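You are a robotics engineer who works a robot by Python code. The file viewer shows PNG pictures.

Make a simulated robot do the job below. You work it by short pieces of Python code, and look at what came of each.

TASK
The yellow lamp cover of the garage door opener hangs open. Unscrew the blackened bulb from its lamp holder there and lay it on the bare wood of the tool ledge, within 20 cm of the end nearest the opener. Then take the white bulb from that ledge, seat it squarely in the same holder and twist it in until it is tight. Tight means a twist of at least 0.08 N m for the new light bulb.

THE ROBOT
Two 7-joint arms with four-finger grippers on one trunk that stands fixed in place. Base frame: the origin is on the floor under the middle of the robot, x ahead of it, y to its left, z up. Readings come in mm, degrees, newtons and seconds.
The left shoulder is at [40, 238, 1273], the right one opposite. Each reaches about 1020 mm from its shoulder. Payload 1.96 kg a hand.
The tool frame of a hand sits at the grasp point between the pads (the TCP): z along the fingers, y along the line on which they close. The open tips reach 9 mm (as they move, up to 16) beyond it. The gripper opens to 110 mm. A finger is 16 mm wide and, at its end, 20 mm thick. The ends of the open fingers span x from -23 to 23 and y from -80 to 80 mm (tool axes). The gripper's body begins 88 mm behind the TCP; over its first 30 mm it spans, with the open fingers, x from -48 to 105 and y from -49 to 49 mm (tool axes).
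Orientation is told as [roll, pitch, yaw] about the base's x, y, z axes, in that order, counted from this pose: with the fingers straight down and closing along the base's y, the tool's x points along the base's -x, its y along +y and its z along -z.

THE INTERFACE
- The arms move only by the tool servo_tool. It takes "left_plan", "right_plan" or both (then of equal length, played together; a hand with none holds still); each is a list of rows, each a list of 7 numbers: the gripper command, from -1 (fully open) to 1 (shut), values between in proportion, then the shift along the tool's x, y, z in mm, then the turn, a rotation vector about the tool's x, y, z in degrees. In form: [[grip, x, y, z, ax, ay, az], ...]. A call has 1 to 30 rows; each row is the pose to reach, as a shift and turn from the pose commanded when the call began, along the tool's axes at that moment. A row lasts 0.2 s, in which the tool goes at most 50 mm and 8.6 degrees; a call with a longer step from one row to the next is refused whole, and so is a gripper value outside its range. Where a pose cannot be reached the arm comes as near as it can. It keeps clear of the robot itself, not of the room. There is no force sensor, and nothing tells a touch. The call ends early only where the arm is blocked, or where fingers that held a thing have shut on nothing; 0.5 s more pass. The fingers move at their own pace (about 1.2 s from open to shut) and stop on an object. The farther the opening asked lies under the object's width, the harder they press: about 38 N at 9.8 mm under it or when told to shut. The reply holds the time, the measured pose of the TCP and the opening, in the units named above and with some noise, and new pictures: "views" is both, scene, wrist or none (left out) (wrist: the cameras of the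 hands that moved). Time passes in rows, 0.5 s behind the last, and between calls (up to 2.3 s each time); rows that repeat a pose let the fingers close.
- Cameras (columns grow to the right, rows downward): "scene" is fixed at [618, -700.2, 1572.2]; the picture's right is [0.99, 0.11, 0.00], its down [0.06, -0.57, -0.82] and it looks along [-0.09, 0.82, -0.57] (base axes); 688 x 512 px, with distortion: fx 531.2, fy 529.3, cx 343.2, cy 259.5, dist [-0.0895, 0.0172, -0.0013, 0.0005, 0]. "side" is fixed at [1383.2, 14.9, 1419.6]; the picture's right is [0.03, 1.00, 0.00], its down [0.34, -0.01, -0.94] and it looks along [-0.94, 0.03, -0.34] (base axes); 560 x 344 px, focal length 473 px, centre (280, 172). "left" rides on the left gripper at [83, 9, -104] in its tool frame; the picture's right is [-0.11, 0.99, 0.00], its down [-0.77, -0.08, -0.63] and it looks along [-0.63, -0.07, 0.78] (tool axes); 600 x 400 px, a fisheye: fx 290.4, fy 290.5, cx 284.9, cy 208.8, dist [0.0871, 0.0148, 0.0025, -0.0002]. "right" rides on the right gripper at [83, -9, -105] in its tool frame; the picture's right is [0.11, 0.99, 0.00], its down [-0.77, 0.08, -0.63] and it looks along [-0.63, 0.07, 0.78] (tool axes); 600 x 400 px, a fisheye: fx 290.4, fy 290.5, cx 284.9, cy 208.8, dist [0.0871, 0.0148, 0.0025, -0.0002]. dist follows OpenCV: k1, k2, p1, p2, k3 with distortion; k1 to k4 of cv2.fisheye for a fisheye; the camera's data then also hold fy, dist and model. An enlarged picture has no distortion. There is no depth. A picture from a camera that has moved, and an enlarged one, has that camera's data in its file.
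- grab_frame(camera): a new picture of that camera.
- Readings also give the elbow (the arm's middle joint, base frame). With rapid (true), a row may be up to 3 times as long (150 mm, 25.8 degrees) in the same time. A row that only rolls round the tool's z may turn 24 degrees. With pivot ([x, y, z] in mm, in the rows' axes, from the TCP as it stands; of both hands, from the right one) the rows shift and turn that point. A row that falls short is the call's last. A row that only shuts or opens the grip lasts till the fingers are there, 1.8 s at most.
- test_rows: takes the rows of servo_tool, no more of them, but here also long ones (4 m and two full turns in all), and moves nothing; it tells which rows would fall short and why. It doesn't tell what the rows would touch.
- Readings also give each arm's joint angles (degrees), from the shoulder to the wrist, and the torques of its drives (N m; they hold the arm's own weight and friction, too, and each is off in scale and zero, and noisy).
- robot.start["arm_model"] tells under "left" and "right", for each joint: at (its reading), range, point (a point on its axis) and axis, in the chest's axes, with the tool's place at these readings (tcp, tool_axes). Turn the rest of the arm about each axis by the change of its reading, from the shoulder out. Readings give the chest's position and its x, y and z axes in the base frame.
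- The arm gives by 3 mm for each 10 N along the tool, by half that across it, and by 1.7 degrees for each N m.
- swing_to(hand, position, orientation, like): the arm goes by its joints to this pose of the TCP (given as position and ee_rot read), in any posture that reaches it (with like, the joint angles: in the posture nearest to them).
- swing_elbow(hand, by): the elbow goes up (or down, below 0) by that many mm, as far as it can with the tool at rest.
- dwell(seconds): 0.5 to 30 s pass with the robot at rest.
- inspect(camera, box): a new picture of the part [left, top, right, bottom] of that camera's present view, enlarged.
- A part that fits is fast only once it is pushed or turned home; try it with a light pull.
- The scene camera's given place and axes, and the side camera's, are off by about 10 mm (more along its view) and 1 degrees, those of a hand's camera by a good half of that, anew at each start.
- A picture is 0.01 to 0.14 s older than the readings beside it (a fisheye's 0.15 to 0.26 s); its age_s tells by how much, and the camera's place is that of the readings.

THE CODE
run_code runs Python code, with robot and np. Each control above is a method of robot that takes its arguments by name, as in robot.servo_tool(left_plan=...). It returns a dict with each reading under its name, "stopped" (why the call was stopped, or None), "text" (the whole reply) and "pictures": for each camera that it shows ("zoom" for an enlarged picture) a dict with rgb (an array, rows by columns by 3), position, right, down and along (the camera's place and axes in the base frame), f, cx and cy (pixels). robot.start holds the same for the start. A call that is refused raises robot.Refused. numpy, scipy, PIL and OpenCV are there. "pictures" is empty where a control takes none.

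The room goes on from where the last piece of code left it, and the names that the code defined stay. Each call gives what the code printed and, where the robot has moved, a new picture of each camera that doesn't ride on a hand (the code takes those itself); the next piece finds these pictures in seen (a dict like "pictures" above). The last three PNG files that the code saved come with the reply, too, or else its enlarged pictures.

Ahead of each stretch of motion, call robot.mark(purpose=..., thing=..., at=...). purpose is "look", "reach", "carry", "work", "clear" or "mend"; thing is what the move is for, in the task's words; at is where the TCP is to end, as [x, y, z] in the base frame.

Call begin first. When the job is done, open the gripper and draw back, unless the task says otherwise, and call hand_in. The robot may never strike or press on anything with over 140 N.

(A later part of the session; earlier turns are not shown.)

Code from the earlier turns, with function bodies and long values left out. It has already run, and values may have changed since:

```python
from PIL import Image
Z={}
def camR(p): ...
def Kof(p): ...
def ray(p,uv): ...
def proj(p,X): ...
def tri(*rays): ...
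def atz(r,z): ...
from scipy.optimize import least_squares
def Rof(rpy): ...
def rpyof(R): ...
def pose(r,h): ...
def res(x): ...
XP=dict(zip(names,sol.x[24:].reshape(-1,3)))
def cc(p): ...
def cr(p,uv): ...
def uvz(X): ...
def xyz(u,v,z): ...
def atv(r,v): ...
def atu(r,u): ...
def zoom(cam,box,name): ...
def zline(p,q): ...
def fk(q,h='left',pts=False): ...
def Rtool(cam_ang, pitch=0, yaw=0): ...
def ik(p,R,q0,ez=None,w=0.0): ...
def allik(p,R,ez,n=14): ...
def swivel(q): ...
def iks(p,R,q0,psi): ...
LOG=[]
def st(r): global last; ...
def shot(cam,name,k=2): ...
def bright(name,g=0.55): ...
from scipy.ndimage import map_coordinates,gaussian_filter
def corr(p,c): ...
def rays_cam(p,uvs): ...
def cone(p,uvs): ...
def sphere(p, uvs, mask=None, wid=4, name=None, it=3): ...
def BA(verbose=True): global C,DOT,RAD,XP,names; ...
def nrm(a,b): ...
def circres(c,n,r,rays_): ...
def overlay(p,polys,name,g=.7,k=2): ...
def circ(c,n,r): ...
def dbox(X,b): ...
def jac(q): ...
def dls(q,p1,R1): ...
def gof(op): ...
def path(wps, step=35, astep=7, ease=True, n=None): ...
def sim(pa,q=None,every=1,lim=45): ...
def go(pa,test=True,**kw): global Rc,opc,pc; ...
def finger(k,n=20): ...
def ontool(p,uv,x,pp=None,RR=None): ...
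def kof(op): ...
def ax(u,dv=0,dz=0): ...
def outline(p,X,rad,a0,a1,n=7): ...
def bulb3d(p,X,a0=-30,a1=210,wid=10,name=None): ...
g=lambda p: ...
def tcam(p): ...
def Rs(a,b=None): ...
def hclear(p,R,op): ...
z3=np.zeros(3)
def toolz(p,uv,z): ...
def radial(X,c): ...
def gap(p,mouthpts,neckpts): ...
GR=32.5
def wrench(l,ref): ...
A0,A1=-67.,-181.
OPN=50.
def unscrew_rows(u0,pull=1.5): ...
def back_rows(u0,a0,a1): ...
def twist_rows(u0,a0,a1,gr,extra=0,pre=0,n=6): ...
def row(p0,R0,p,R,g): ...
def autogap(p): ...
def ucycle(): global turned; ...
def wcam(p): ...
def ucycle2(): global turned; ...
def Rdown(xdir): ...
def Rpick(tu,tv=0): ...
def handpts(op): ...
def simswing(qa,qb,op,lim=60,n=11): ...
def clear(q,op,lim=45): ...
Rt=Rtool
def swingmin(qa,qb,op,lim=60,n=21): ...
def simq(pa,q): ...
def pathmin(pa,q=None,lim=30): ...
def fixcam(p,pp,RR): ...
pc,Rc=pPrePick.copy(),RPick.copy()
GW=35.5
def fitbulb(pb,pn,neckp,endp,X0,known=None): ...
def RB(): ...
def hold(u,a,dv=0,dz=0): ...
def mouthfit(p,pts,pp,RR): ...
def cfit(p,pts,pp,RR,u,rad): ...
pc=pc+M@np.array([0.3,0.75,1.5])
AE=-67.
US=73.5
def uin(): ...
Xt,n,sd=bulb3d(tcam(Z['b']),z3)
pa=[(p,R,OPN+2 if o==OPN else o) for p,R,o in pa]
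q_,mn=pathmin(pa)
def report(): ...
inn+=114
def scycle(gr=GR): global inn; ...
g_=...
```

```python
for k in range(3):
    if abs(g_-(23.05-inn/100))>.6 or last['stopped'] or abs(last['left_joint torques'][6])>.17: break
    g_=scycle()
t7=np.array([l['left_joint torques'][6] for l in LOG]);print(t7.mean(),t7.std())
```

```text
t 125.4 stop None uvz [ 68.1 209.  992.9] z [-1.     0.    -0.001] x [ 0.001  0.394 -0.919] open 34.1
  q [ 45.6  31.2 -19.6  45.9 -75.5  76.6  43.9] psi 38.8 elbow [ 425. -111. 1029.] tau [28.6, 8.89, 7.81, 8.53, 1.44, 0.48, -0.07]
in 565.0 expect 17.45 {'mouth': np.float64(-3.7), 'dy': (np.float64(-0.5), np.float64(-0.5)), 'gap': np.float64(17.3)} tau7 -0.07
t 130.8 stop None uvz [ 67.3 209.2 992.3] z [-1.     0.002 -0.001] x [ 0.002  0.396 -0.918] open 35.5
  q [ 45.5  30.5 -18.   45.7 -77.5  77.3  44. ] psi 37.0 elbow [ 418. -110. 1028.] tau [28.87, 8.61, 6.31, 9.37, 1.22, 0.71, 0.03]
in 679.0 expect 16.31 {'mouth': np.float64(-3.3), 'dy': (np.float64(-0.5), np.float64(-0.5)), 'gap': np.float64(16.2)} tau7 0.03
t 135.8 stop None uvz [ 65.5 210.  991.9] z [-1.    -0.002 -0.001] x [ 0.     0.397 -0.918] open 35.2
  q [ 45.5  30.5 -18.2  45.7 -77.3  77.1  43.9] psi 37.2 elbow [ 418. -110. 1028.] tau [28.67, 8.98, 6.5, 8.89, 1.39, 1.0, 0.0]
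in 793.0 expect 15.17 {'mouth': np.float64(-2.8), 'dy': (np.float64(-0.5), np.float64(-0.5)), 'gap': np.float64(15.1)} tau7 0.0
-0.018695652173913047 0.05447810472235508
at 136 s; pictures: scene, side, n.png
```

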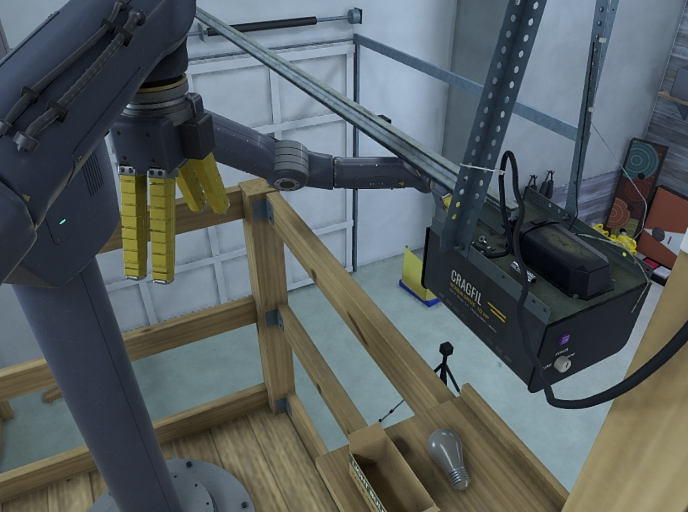

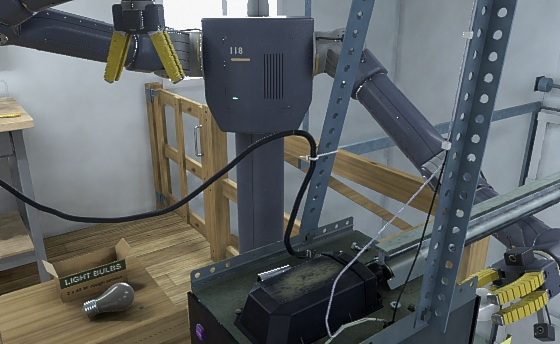

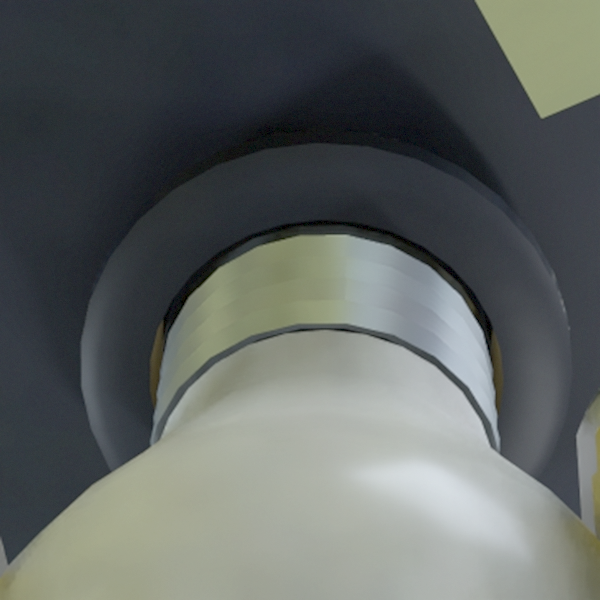

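```python
acur=A1+65
pa=[(pc,Rc,OPN)]+back_rows(uin(),A0,A1)+[(ax(uin()),Rs(A1),GR)]*2+twist_rows(uin(),A1,acur,GR,n=5);pa+=pa[-1:]
r=go(pa,test=False);inn+=65;g_=report();Z['t0']=Z['n']
```

```text
t 140.6 stop None uvz [ 65.4 210.  991.9] z [-1.     0.001  0.005] x [-0.005 -0.437 -0.9  ] open 35.2
  q [ 45.9  31.  -20.3  45.3 -74.4  76.4  92.3] psi 39.2 elbow [ 421. -110. 1028.] tau [27.24, 6.84, 6.14, 9.06, 1.06, 0.35, 0.01]
in 858.0 expect 14.52 {'mouth': np.float64(-4.1), 'dy': (np.float64(-0.25), np.float64(-0.5)), 'gap': np.float64(14.6)} tau7 0.01
at 141 s; pictures: scene, side, n.png
```

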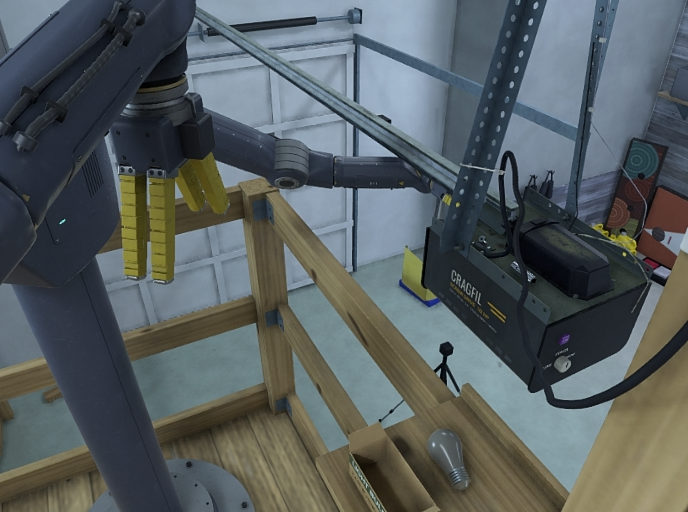

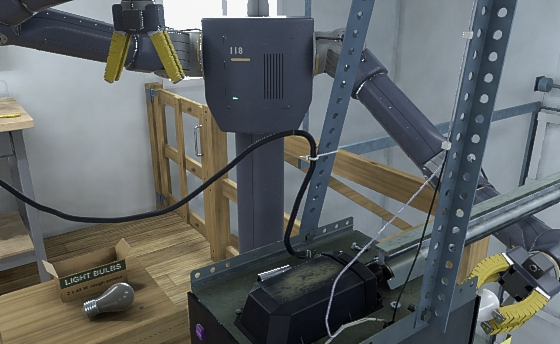

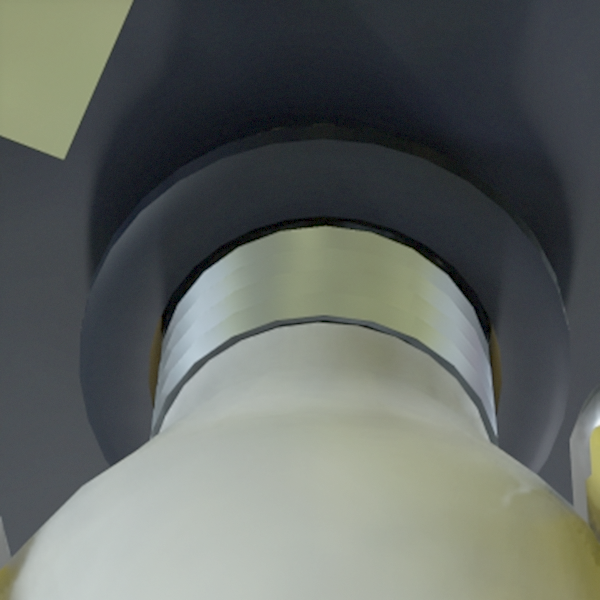

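```python
strips=[Z['t0']['rgb'][190:400]]
def step(d):
    global acur,inn
    pa=[(pc,Rs(acur+d/2),GR),(ax(uin()-d/100),Rs(acur+d),GR)];pa+=pa[-1:]
    r=go(pa,test=False);acur+=d;inn+=d;report();strips.append(Z['n']['rgb'][190:400]);return last['left_joint torques'][6]
for k in range(4):
    t=step(12)
    if abs(t+.02)>.15 or last['stopped']: break
Image.fromarray((255*(np.vstack(strips)/255.)**.6).astype(np.uint8)).save('strips.png')
```

```text
t 141.4 stop None uvz [ 65.  209.9 991.9] z [-1.    -0.002 -0.   ] x [ 0.    -0.242 -0.97 ] open 35.2
  q [ 45.9  31.  -20.1  45.4 -75.1  76.4  80.9] psi 39.0 elbow [ 422. -108. 1026.] tau [27.35, 7.09, 5.83, 8.83, 0.99, 0.36, -0.02]
in 870.0 expect 14.4 {'mouth': np.float64(-3.9), 'dy': (np.float64(-0.5), np.float64(-0.5)), 'gap': np.float64(14.4)} tau7 -0.02
t 142.2 stop None uvz [ 65.2 209.1 992.9] z [-1.     0.     0.001] x [-0.001 -0.033 -0.999] open 34.4
  q [ 45.9  30.8 -19.8  45.4 -75.4  76.5  68.8] psi 38.6 elbow [ 419. -111. 1024.] tau [29.17, 9.07, 7.01, 8.67, 1.29, 0.32, -0.08]
in 882.0 expect 14.28 {'mouth': np.float64(-3.3), 'dy': (np.float64(-0.25), np.float64(-0.5)), 'gap': np.float64(14.4)} tau7 -0.08
t 142.9 stop None uvz [ 65.4 209.  992.7] z [-1.     0.003  0.002] x [-0.002  0.174 -0.985] open 34.4
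  q [ 45.7  30.7 -19.4  45.6 -75.7  76.5  57. ] psi 38.3 elbow [ 420. -110. 1025.] tau [27.01, 9.27, 6.56, 8.18, 1.06, 0.82, -0.16]
in 894.0 expect 14.16 {'mouth': np.float64(-3.1), 'dy': (np.float64(-0.25), np.float64(-0.5)), 'gap': np.float64(14.2)} tau7 -0.16
t 143.7 stop None uvz [ 65.2 209.2 992.9] z [-1.    -0.001  0.003] x [-0.003  0.376 -0.927] open 35.5
  q [ 45.8  30.6 -19.1  45.3 -76.1  76.8  44.9] psi 37.9 elbow [ 421. -108. 1027.] tau [28.85, 8.97, 6.87, 9.04, 1.32, 0.39, -0.18]
in 906.0 expect 14.04 {'mouth': np.float64(-2.9), 'dy': (np.float64(-0.25), np.float64(-0.5)), 'gap': np.float64(14.1)} tau7 -0.18
at 144 s; pictures: scene, side, n.png, strips.png
```

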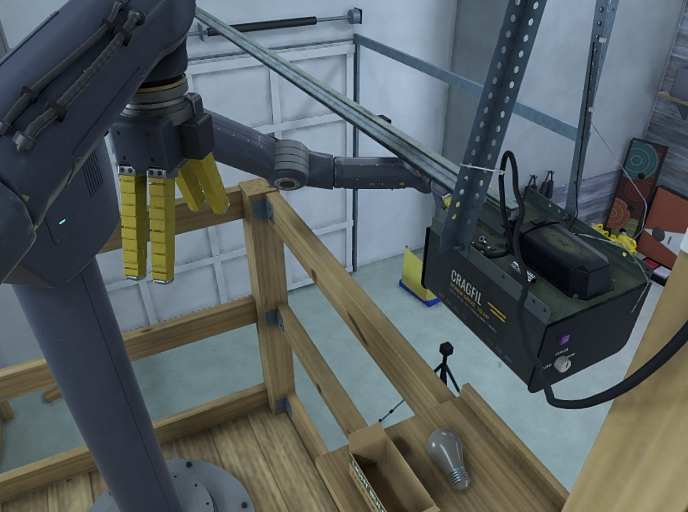

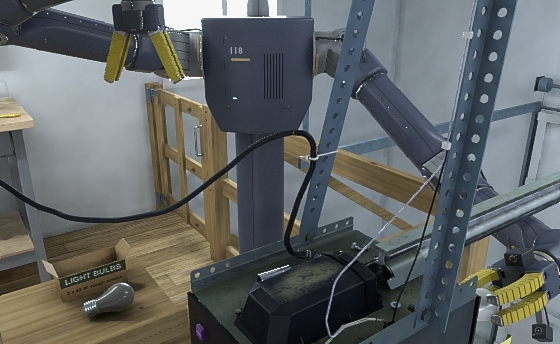

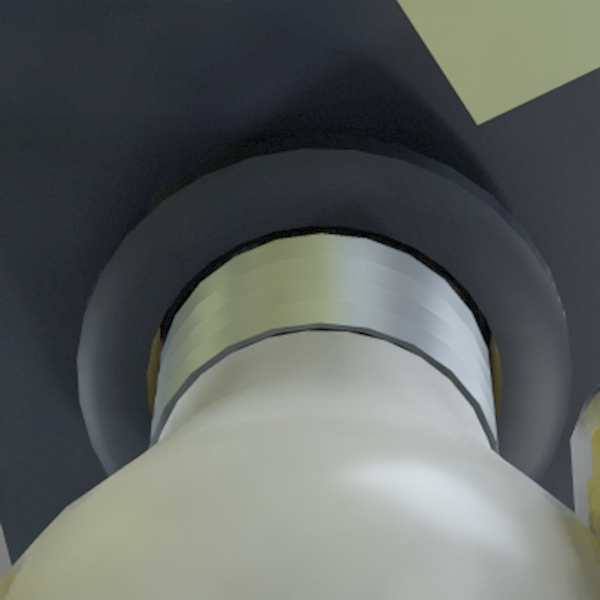

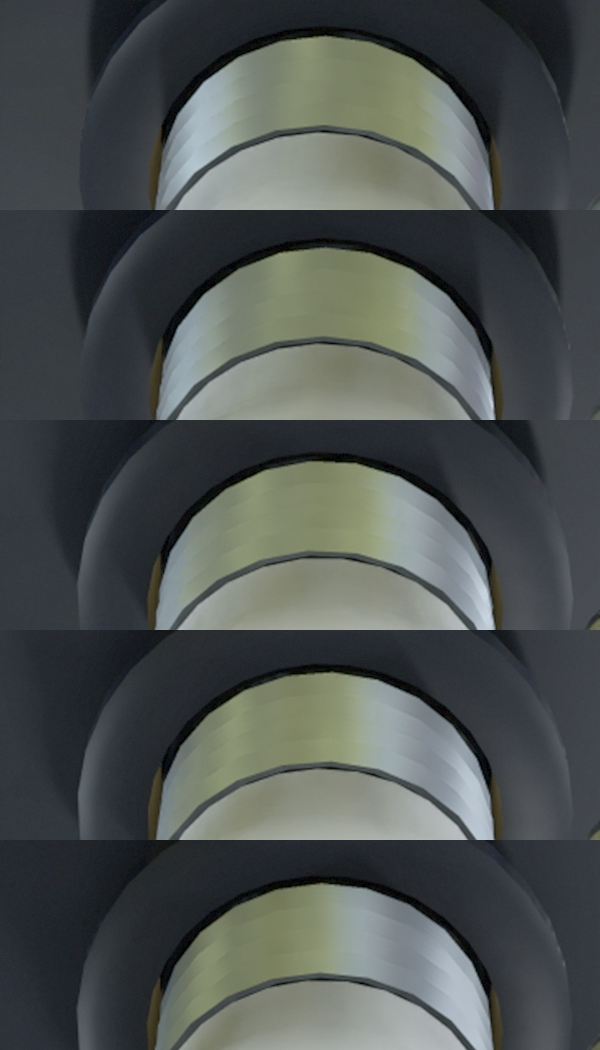

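```python
ts=[]
for k in range(4):
    r=robot.dwell(seconds=0.5);ts.append(r['left_joint torques'][6]);print(r['left_opening'],end=' ')
last=r;print(ts,np.mean(ts))
def phase(strip):
    im=gaussian_filter(strip.astype(float).mean(2),.8);xs=np.arange(185,466);ys=[]
    for x in xs:
        y0=int(130+ (1-np.sqrt(1-((x-325)/175)**2))*150);col=im[y0-14:y0+16,x];d=np.gradient(col);i=d[1:-1].argmin()+1
        ys.append(y0-14+i+.5*(d[i-1]-d[i+1])/(d[i-1]-2*d[i]+d[i+1]))
    ys=np.array(ys);f=least_squares(lambda a:a[0]+a[1]*(1-np.sqrt(1-((xs-a[2])/175)**2))-ys,[130,150,325],loss='soft_l1')
    th=np.arcsin((xs-f.x[2])/175);out=[]
    for N in(18,20,22,24): c=(np.clip(f.fun,-2,2)*np.exp(1j*N*th)).mean();out.append((N,round(abs(c),2),round(np.degrees(np.angle(c))/N,1)))
    return out
for s_ in strips: print([tuple(map(float,o)) for o in phase(s_)])
```

```text
35.5 35.5 35.5 35.5 [0.0, -0.14, -0.15, -0.05] -0.085
[(18.0, 0.08, -10.0), (20.0, 0.09, 0.3), (22.0, 0.31, 0.6), (24.0, 0.24, 0.7)]
[(18.0, 0.07, -10.0), (20.0, 0.1, -0.5), (22.0, 0.32, 0.1), (24.0, 0.25, 0.3)]
[(18.0, 0.07, 4.5), (20.0, 0.1, -5.5), (22.0, 0.29, -4.8), (24.0, 0.23, -4.4)]
[(18.0, 0.06, -6.5), (20.0, 0.1, 2.2), (22.0, 0.32, 2.8), (24.0, 0.26, 2.7)]
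[(18.0, 0.08, 9.0), (20.0, 0.1, -1.1), (22.0, 0.32, -0.8), (24.0, 0.24, -0.6)]
at 146 s; pictures: scene, side
```

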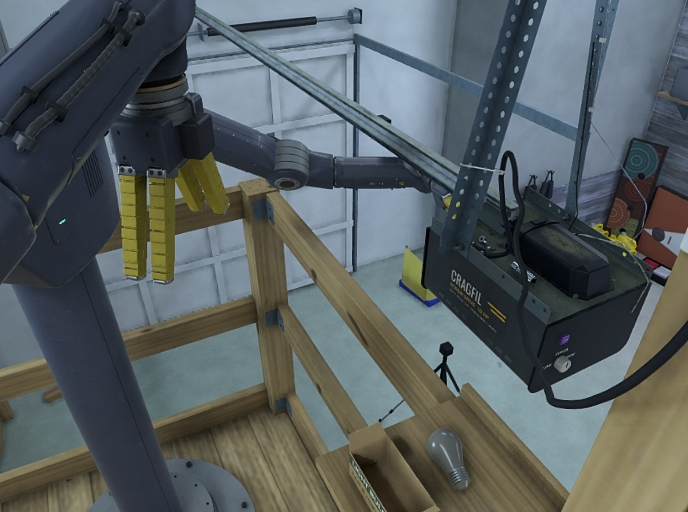

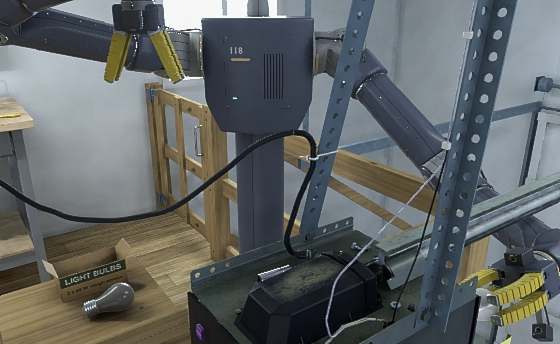

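```python
inn=890.;acur=-112.
pa=[(pc,Rc,OPN),(ax(uin()),Rs(-76),OPN),(ax(uin()),Rs(-90),OPN),(ax(uin()),Rs(-104),OPN),(ax(uin()),Rs(acur),OPN)]
GR=29.5
pa+=[(ax(uin()),Rs(acur),GR)]*2
r=go(pa,test=False);report();strips=[Z['n']['rgb'][190:400]]
for k in range(3):
    t=step(8)
    if t<-.27 or last['stopped']: break
for s_ in strips: print([tuple(map(float,o)) for o in phase(s_)][2])
```

```text
t 148.3 stop None uvz [ 65.8 208.9 992.6] z [-1.     0.004  0.001] x [-0.002 -0.373 -0.928] open 34.3
  q [ 45.7  31.  -20.   45.7 -75.   76.1  88.8] psi 39.0 elbow [ 420. -109. 1026.] tau [28.85, 8.38, 7.49, 9.45, 1.52, 0.72, -0.03]
in 890.0 expect 14.2 {'mouth': np.float64(-2.9), 'dy': (np.float64(-0.25), np.float64(-0.25)), 'gap': np.float64(14.2)} tau7 -0.03
t 149.0 stop None uvz [ 65.6 209.  992.8] z [-1.     0.     0.001] x [-0.001 -0.247 -0.969] open 34.0
  q [ 45.9  30.9 -19.9  45.4 -75.3  76.5  81.2] psi 38.8 elbow [ 423. -109. 1026.] tau [29.0, 7.82, 6.06, 9.33, 1.28, 0.58, -0.14]
in 898.0 expect 14.12 {'mouth': np.float64(-2.9), 'dy': (np.float64(-0.25), np.float64(-0.25)), 'gap': np.float64(13.9)} tau7 -0.14
t 149.7 stop None uvz [ 65.  209.1 992.9] z [-1.    -0.002 -0.001] x [ 0.002 -0.115 -0.993] open 33.8
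  q [ 46.   30.8 -19.8  45.3 -75.6  76.6  73.5] psi 38.6 elbow [ 418. -111. 1027.] tau [28.77, 8.97, 6.9, 8.26, 1.05, 0.48, -0.23]
in 906.0 expect 14.04 {'mouth': np.float64(-2.9), 'dy': (np.float64(-0.25), np.float64(-0.25)), 'gap': np.float64(14.0)} tau7 -0.23
t 150.5 stop None uvz [ 64.8 209.1 993. ] z [-1.     0.002  0.001] x [-0.001  0.021 -1.   ] open 34.0
  q [ 45.9  30.7 -19.5  45.4 -75.8  76.6  65.8] psi 38.3 elbow [ 418. -111. 1027.] tau [27.6, 8.43, 7.16, 9.14, 1.12, 0.92, -0.36]
in 914.0 expect 13.96 {'mouth': np.float64(-2.6), 'dy': (np.float64(-0.5), np.float64(-0.5)), 'gap': np.float64(14.0)} tau7 -0.36
(22.0, 0.32, -3.0)
(22.0, 0.31, -3.9)
(22.0, 0.31, 8.0)
(22.0, 0.32, -1.7)
at 150 s; pictures: scene, side, n.png
```

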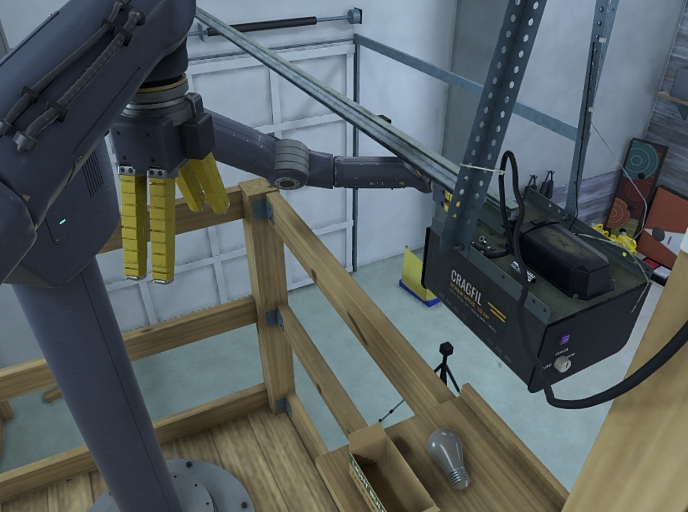

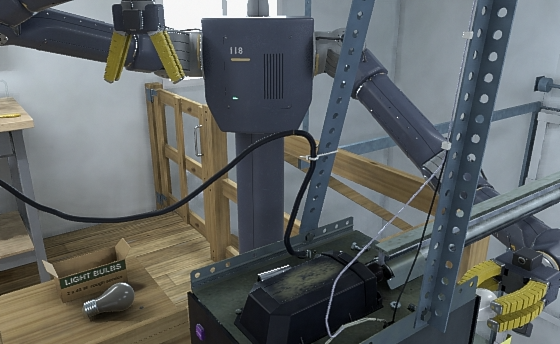

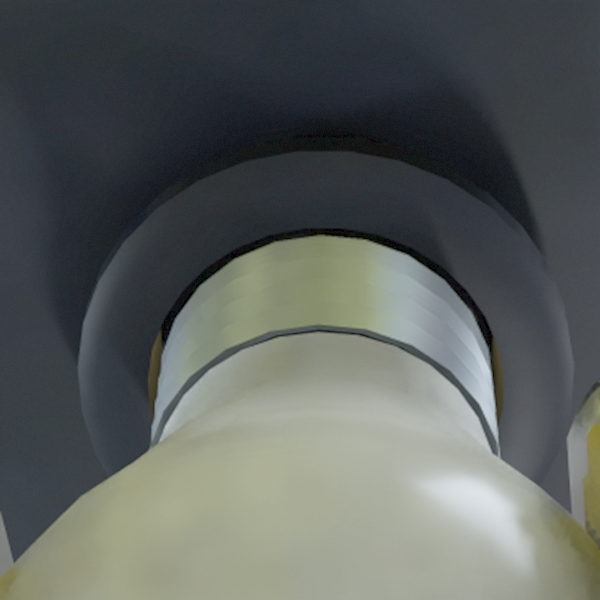

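```python
pEnd=xyz(175,206,990)
pa=[(pc,Rc,62)]+path([(pc,Rc,62),(ax(105),Rt(-88,1),64),(pEnd,Rt(-88,3),100)],step=20)
q_,mn=pathmin(pa);print(mn);assert min(mn.values())>=9
robot.mark(purpose='clear',thing='white bulb',at=pEnd.tolist())
r=go(pa)
shot('left','Lend')
zoom('side',[440,250,560,344],'Dend')
zoom('scene',[310,375,530,512],'Send')
zoom_=robot.inspect(camera='side',box=[40,230,190,330])['pictures']['zoom'];zoom_['cam']='side'
X1,n,sd=bulb3d(Z['Send'],xyz(-349,-199,943.5),a0=-180,a1=0,wid=6);X2,n2,sd2=bulb3d(zoom_,xyz(-349,-199,943.5),a0=-110,a1=60,wid=6)
rr=lambda p,X:(cc(p)['position'],(X-cc(p)['position'])/np.linalg.norm(X-cc(p)['position']))
t=tri(rr(Z['Send'],X1),rr(zoom_,X2));print('old bulb',uvz(t[0]),t[1],'ledge end u',uvz(XP['c1'])[0],uvz(XP['c2'])[0])
```

```text
{'fore-rail': 16, 'wrist-rail': 25, 'hand-w3': 22, 'hand-l3': 22, 'hand-w4': 25, 'hand-l4': 25, 'fore-post': 26, 'upper-post': 30}
t 153.7 stop None uvz [175.2 205.5 990.7] z [-0.999 -0.003  0.052] x [-0.052  0.038 -0.998] open 100.8
  q [ 38.9  38.9 -16.   48.5 -70.3  84.5  59.4] psi 44.4 elbow [ 495. -125. 1022.] tau [25.83, 13.65, 8.4, 7.45, 1.57, 0.46, -0.04]
old bulb [-348.276 -199.178  941.111] [0.3, 0.3] ledge end u -264.7103004454977 -271.21010070163464
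at 154 s; pictures: scene, side, Lend.png, Dend.png, Send.png
```

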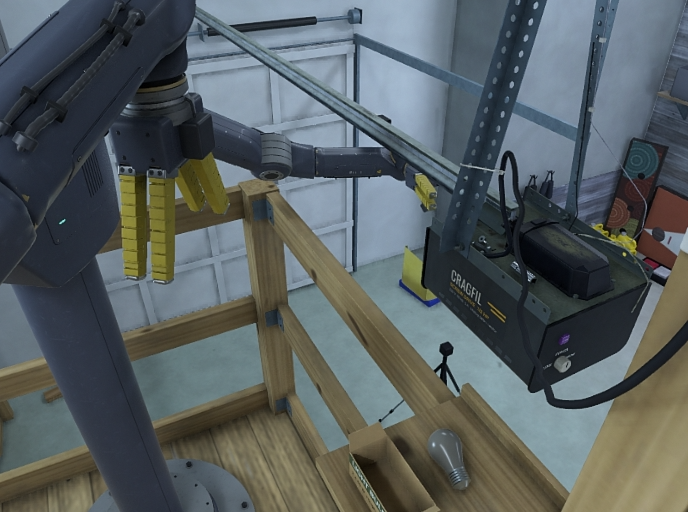

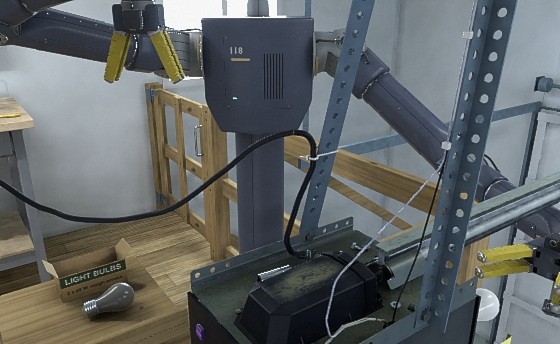

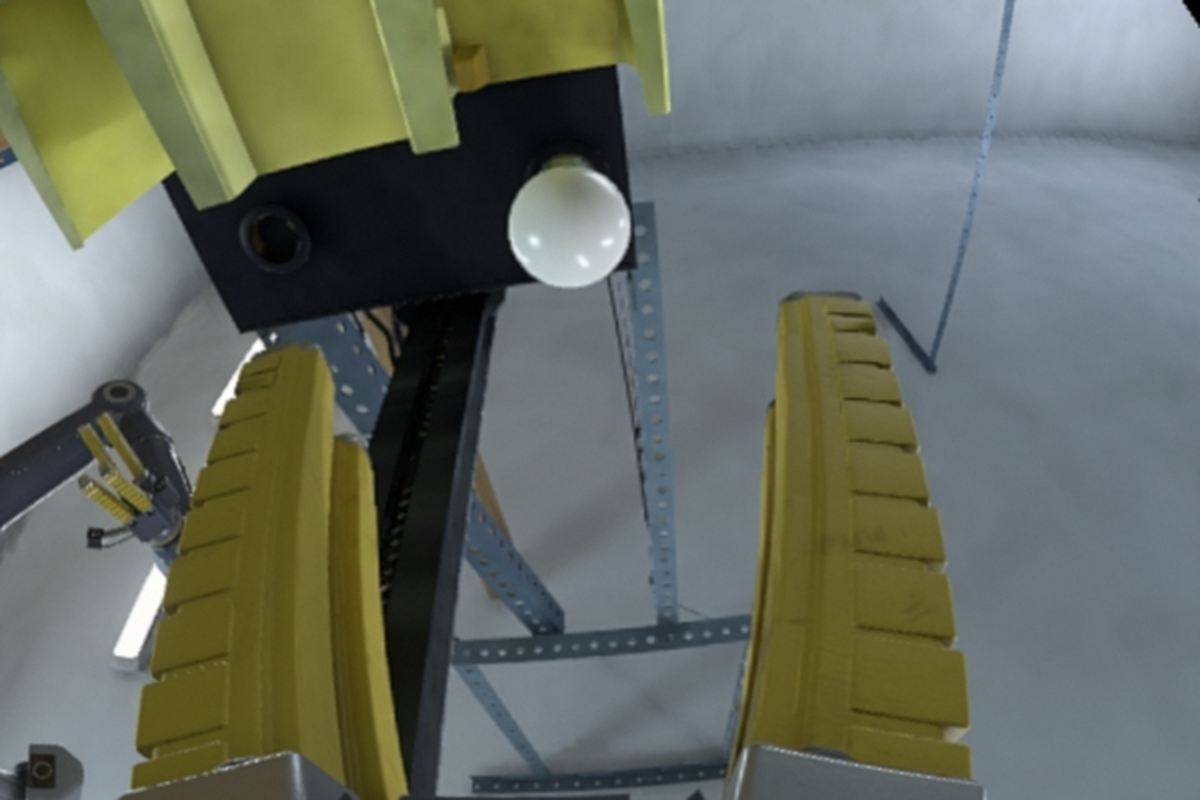

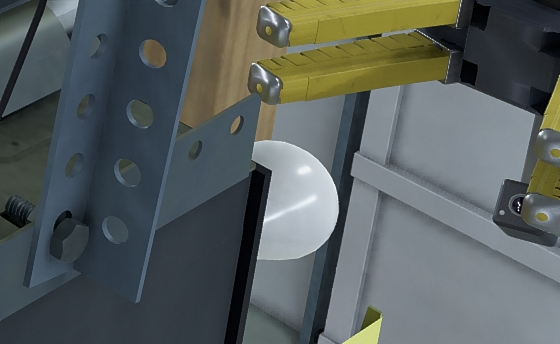

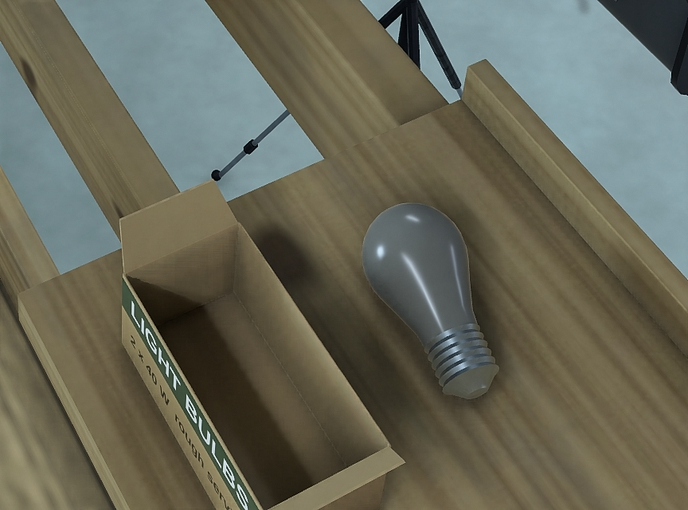

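Request:
hand_in()

```text
Handed in.
```

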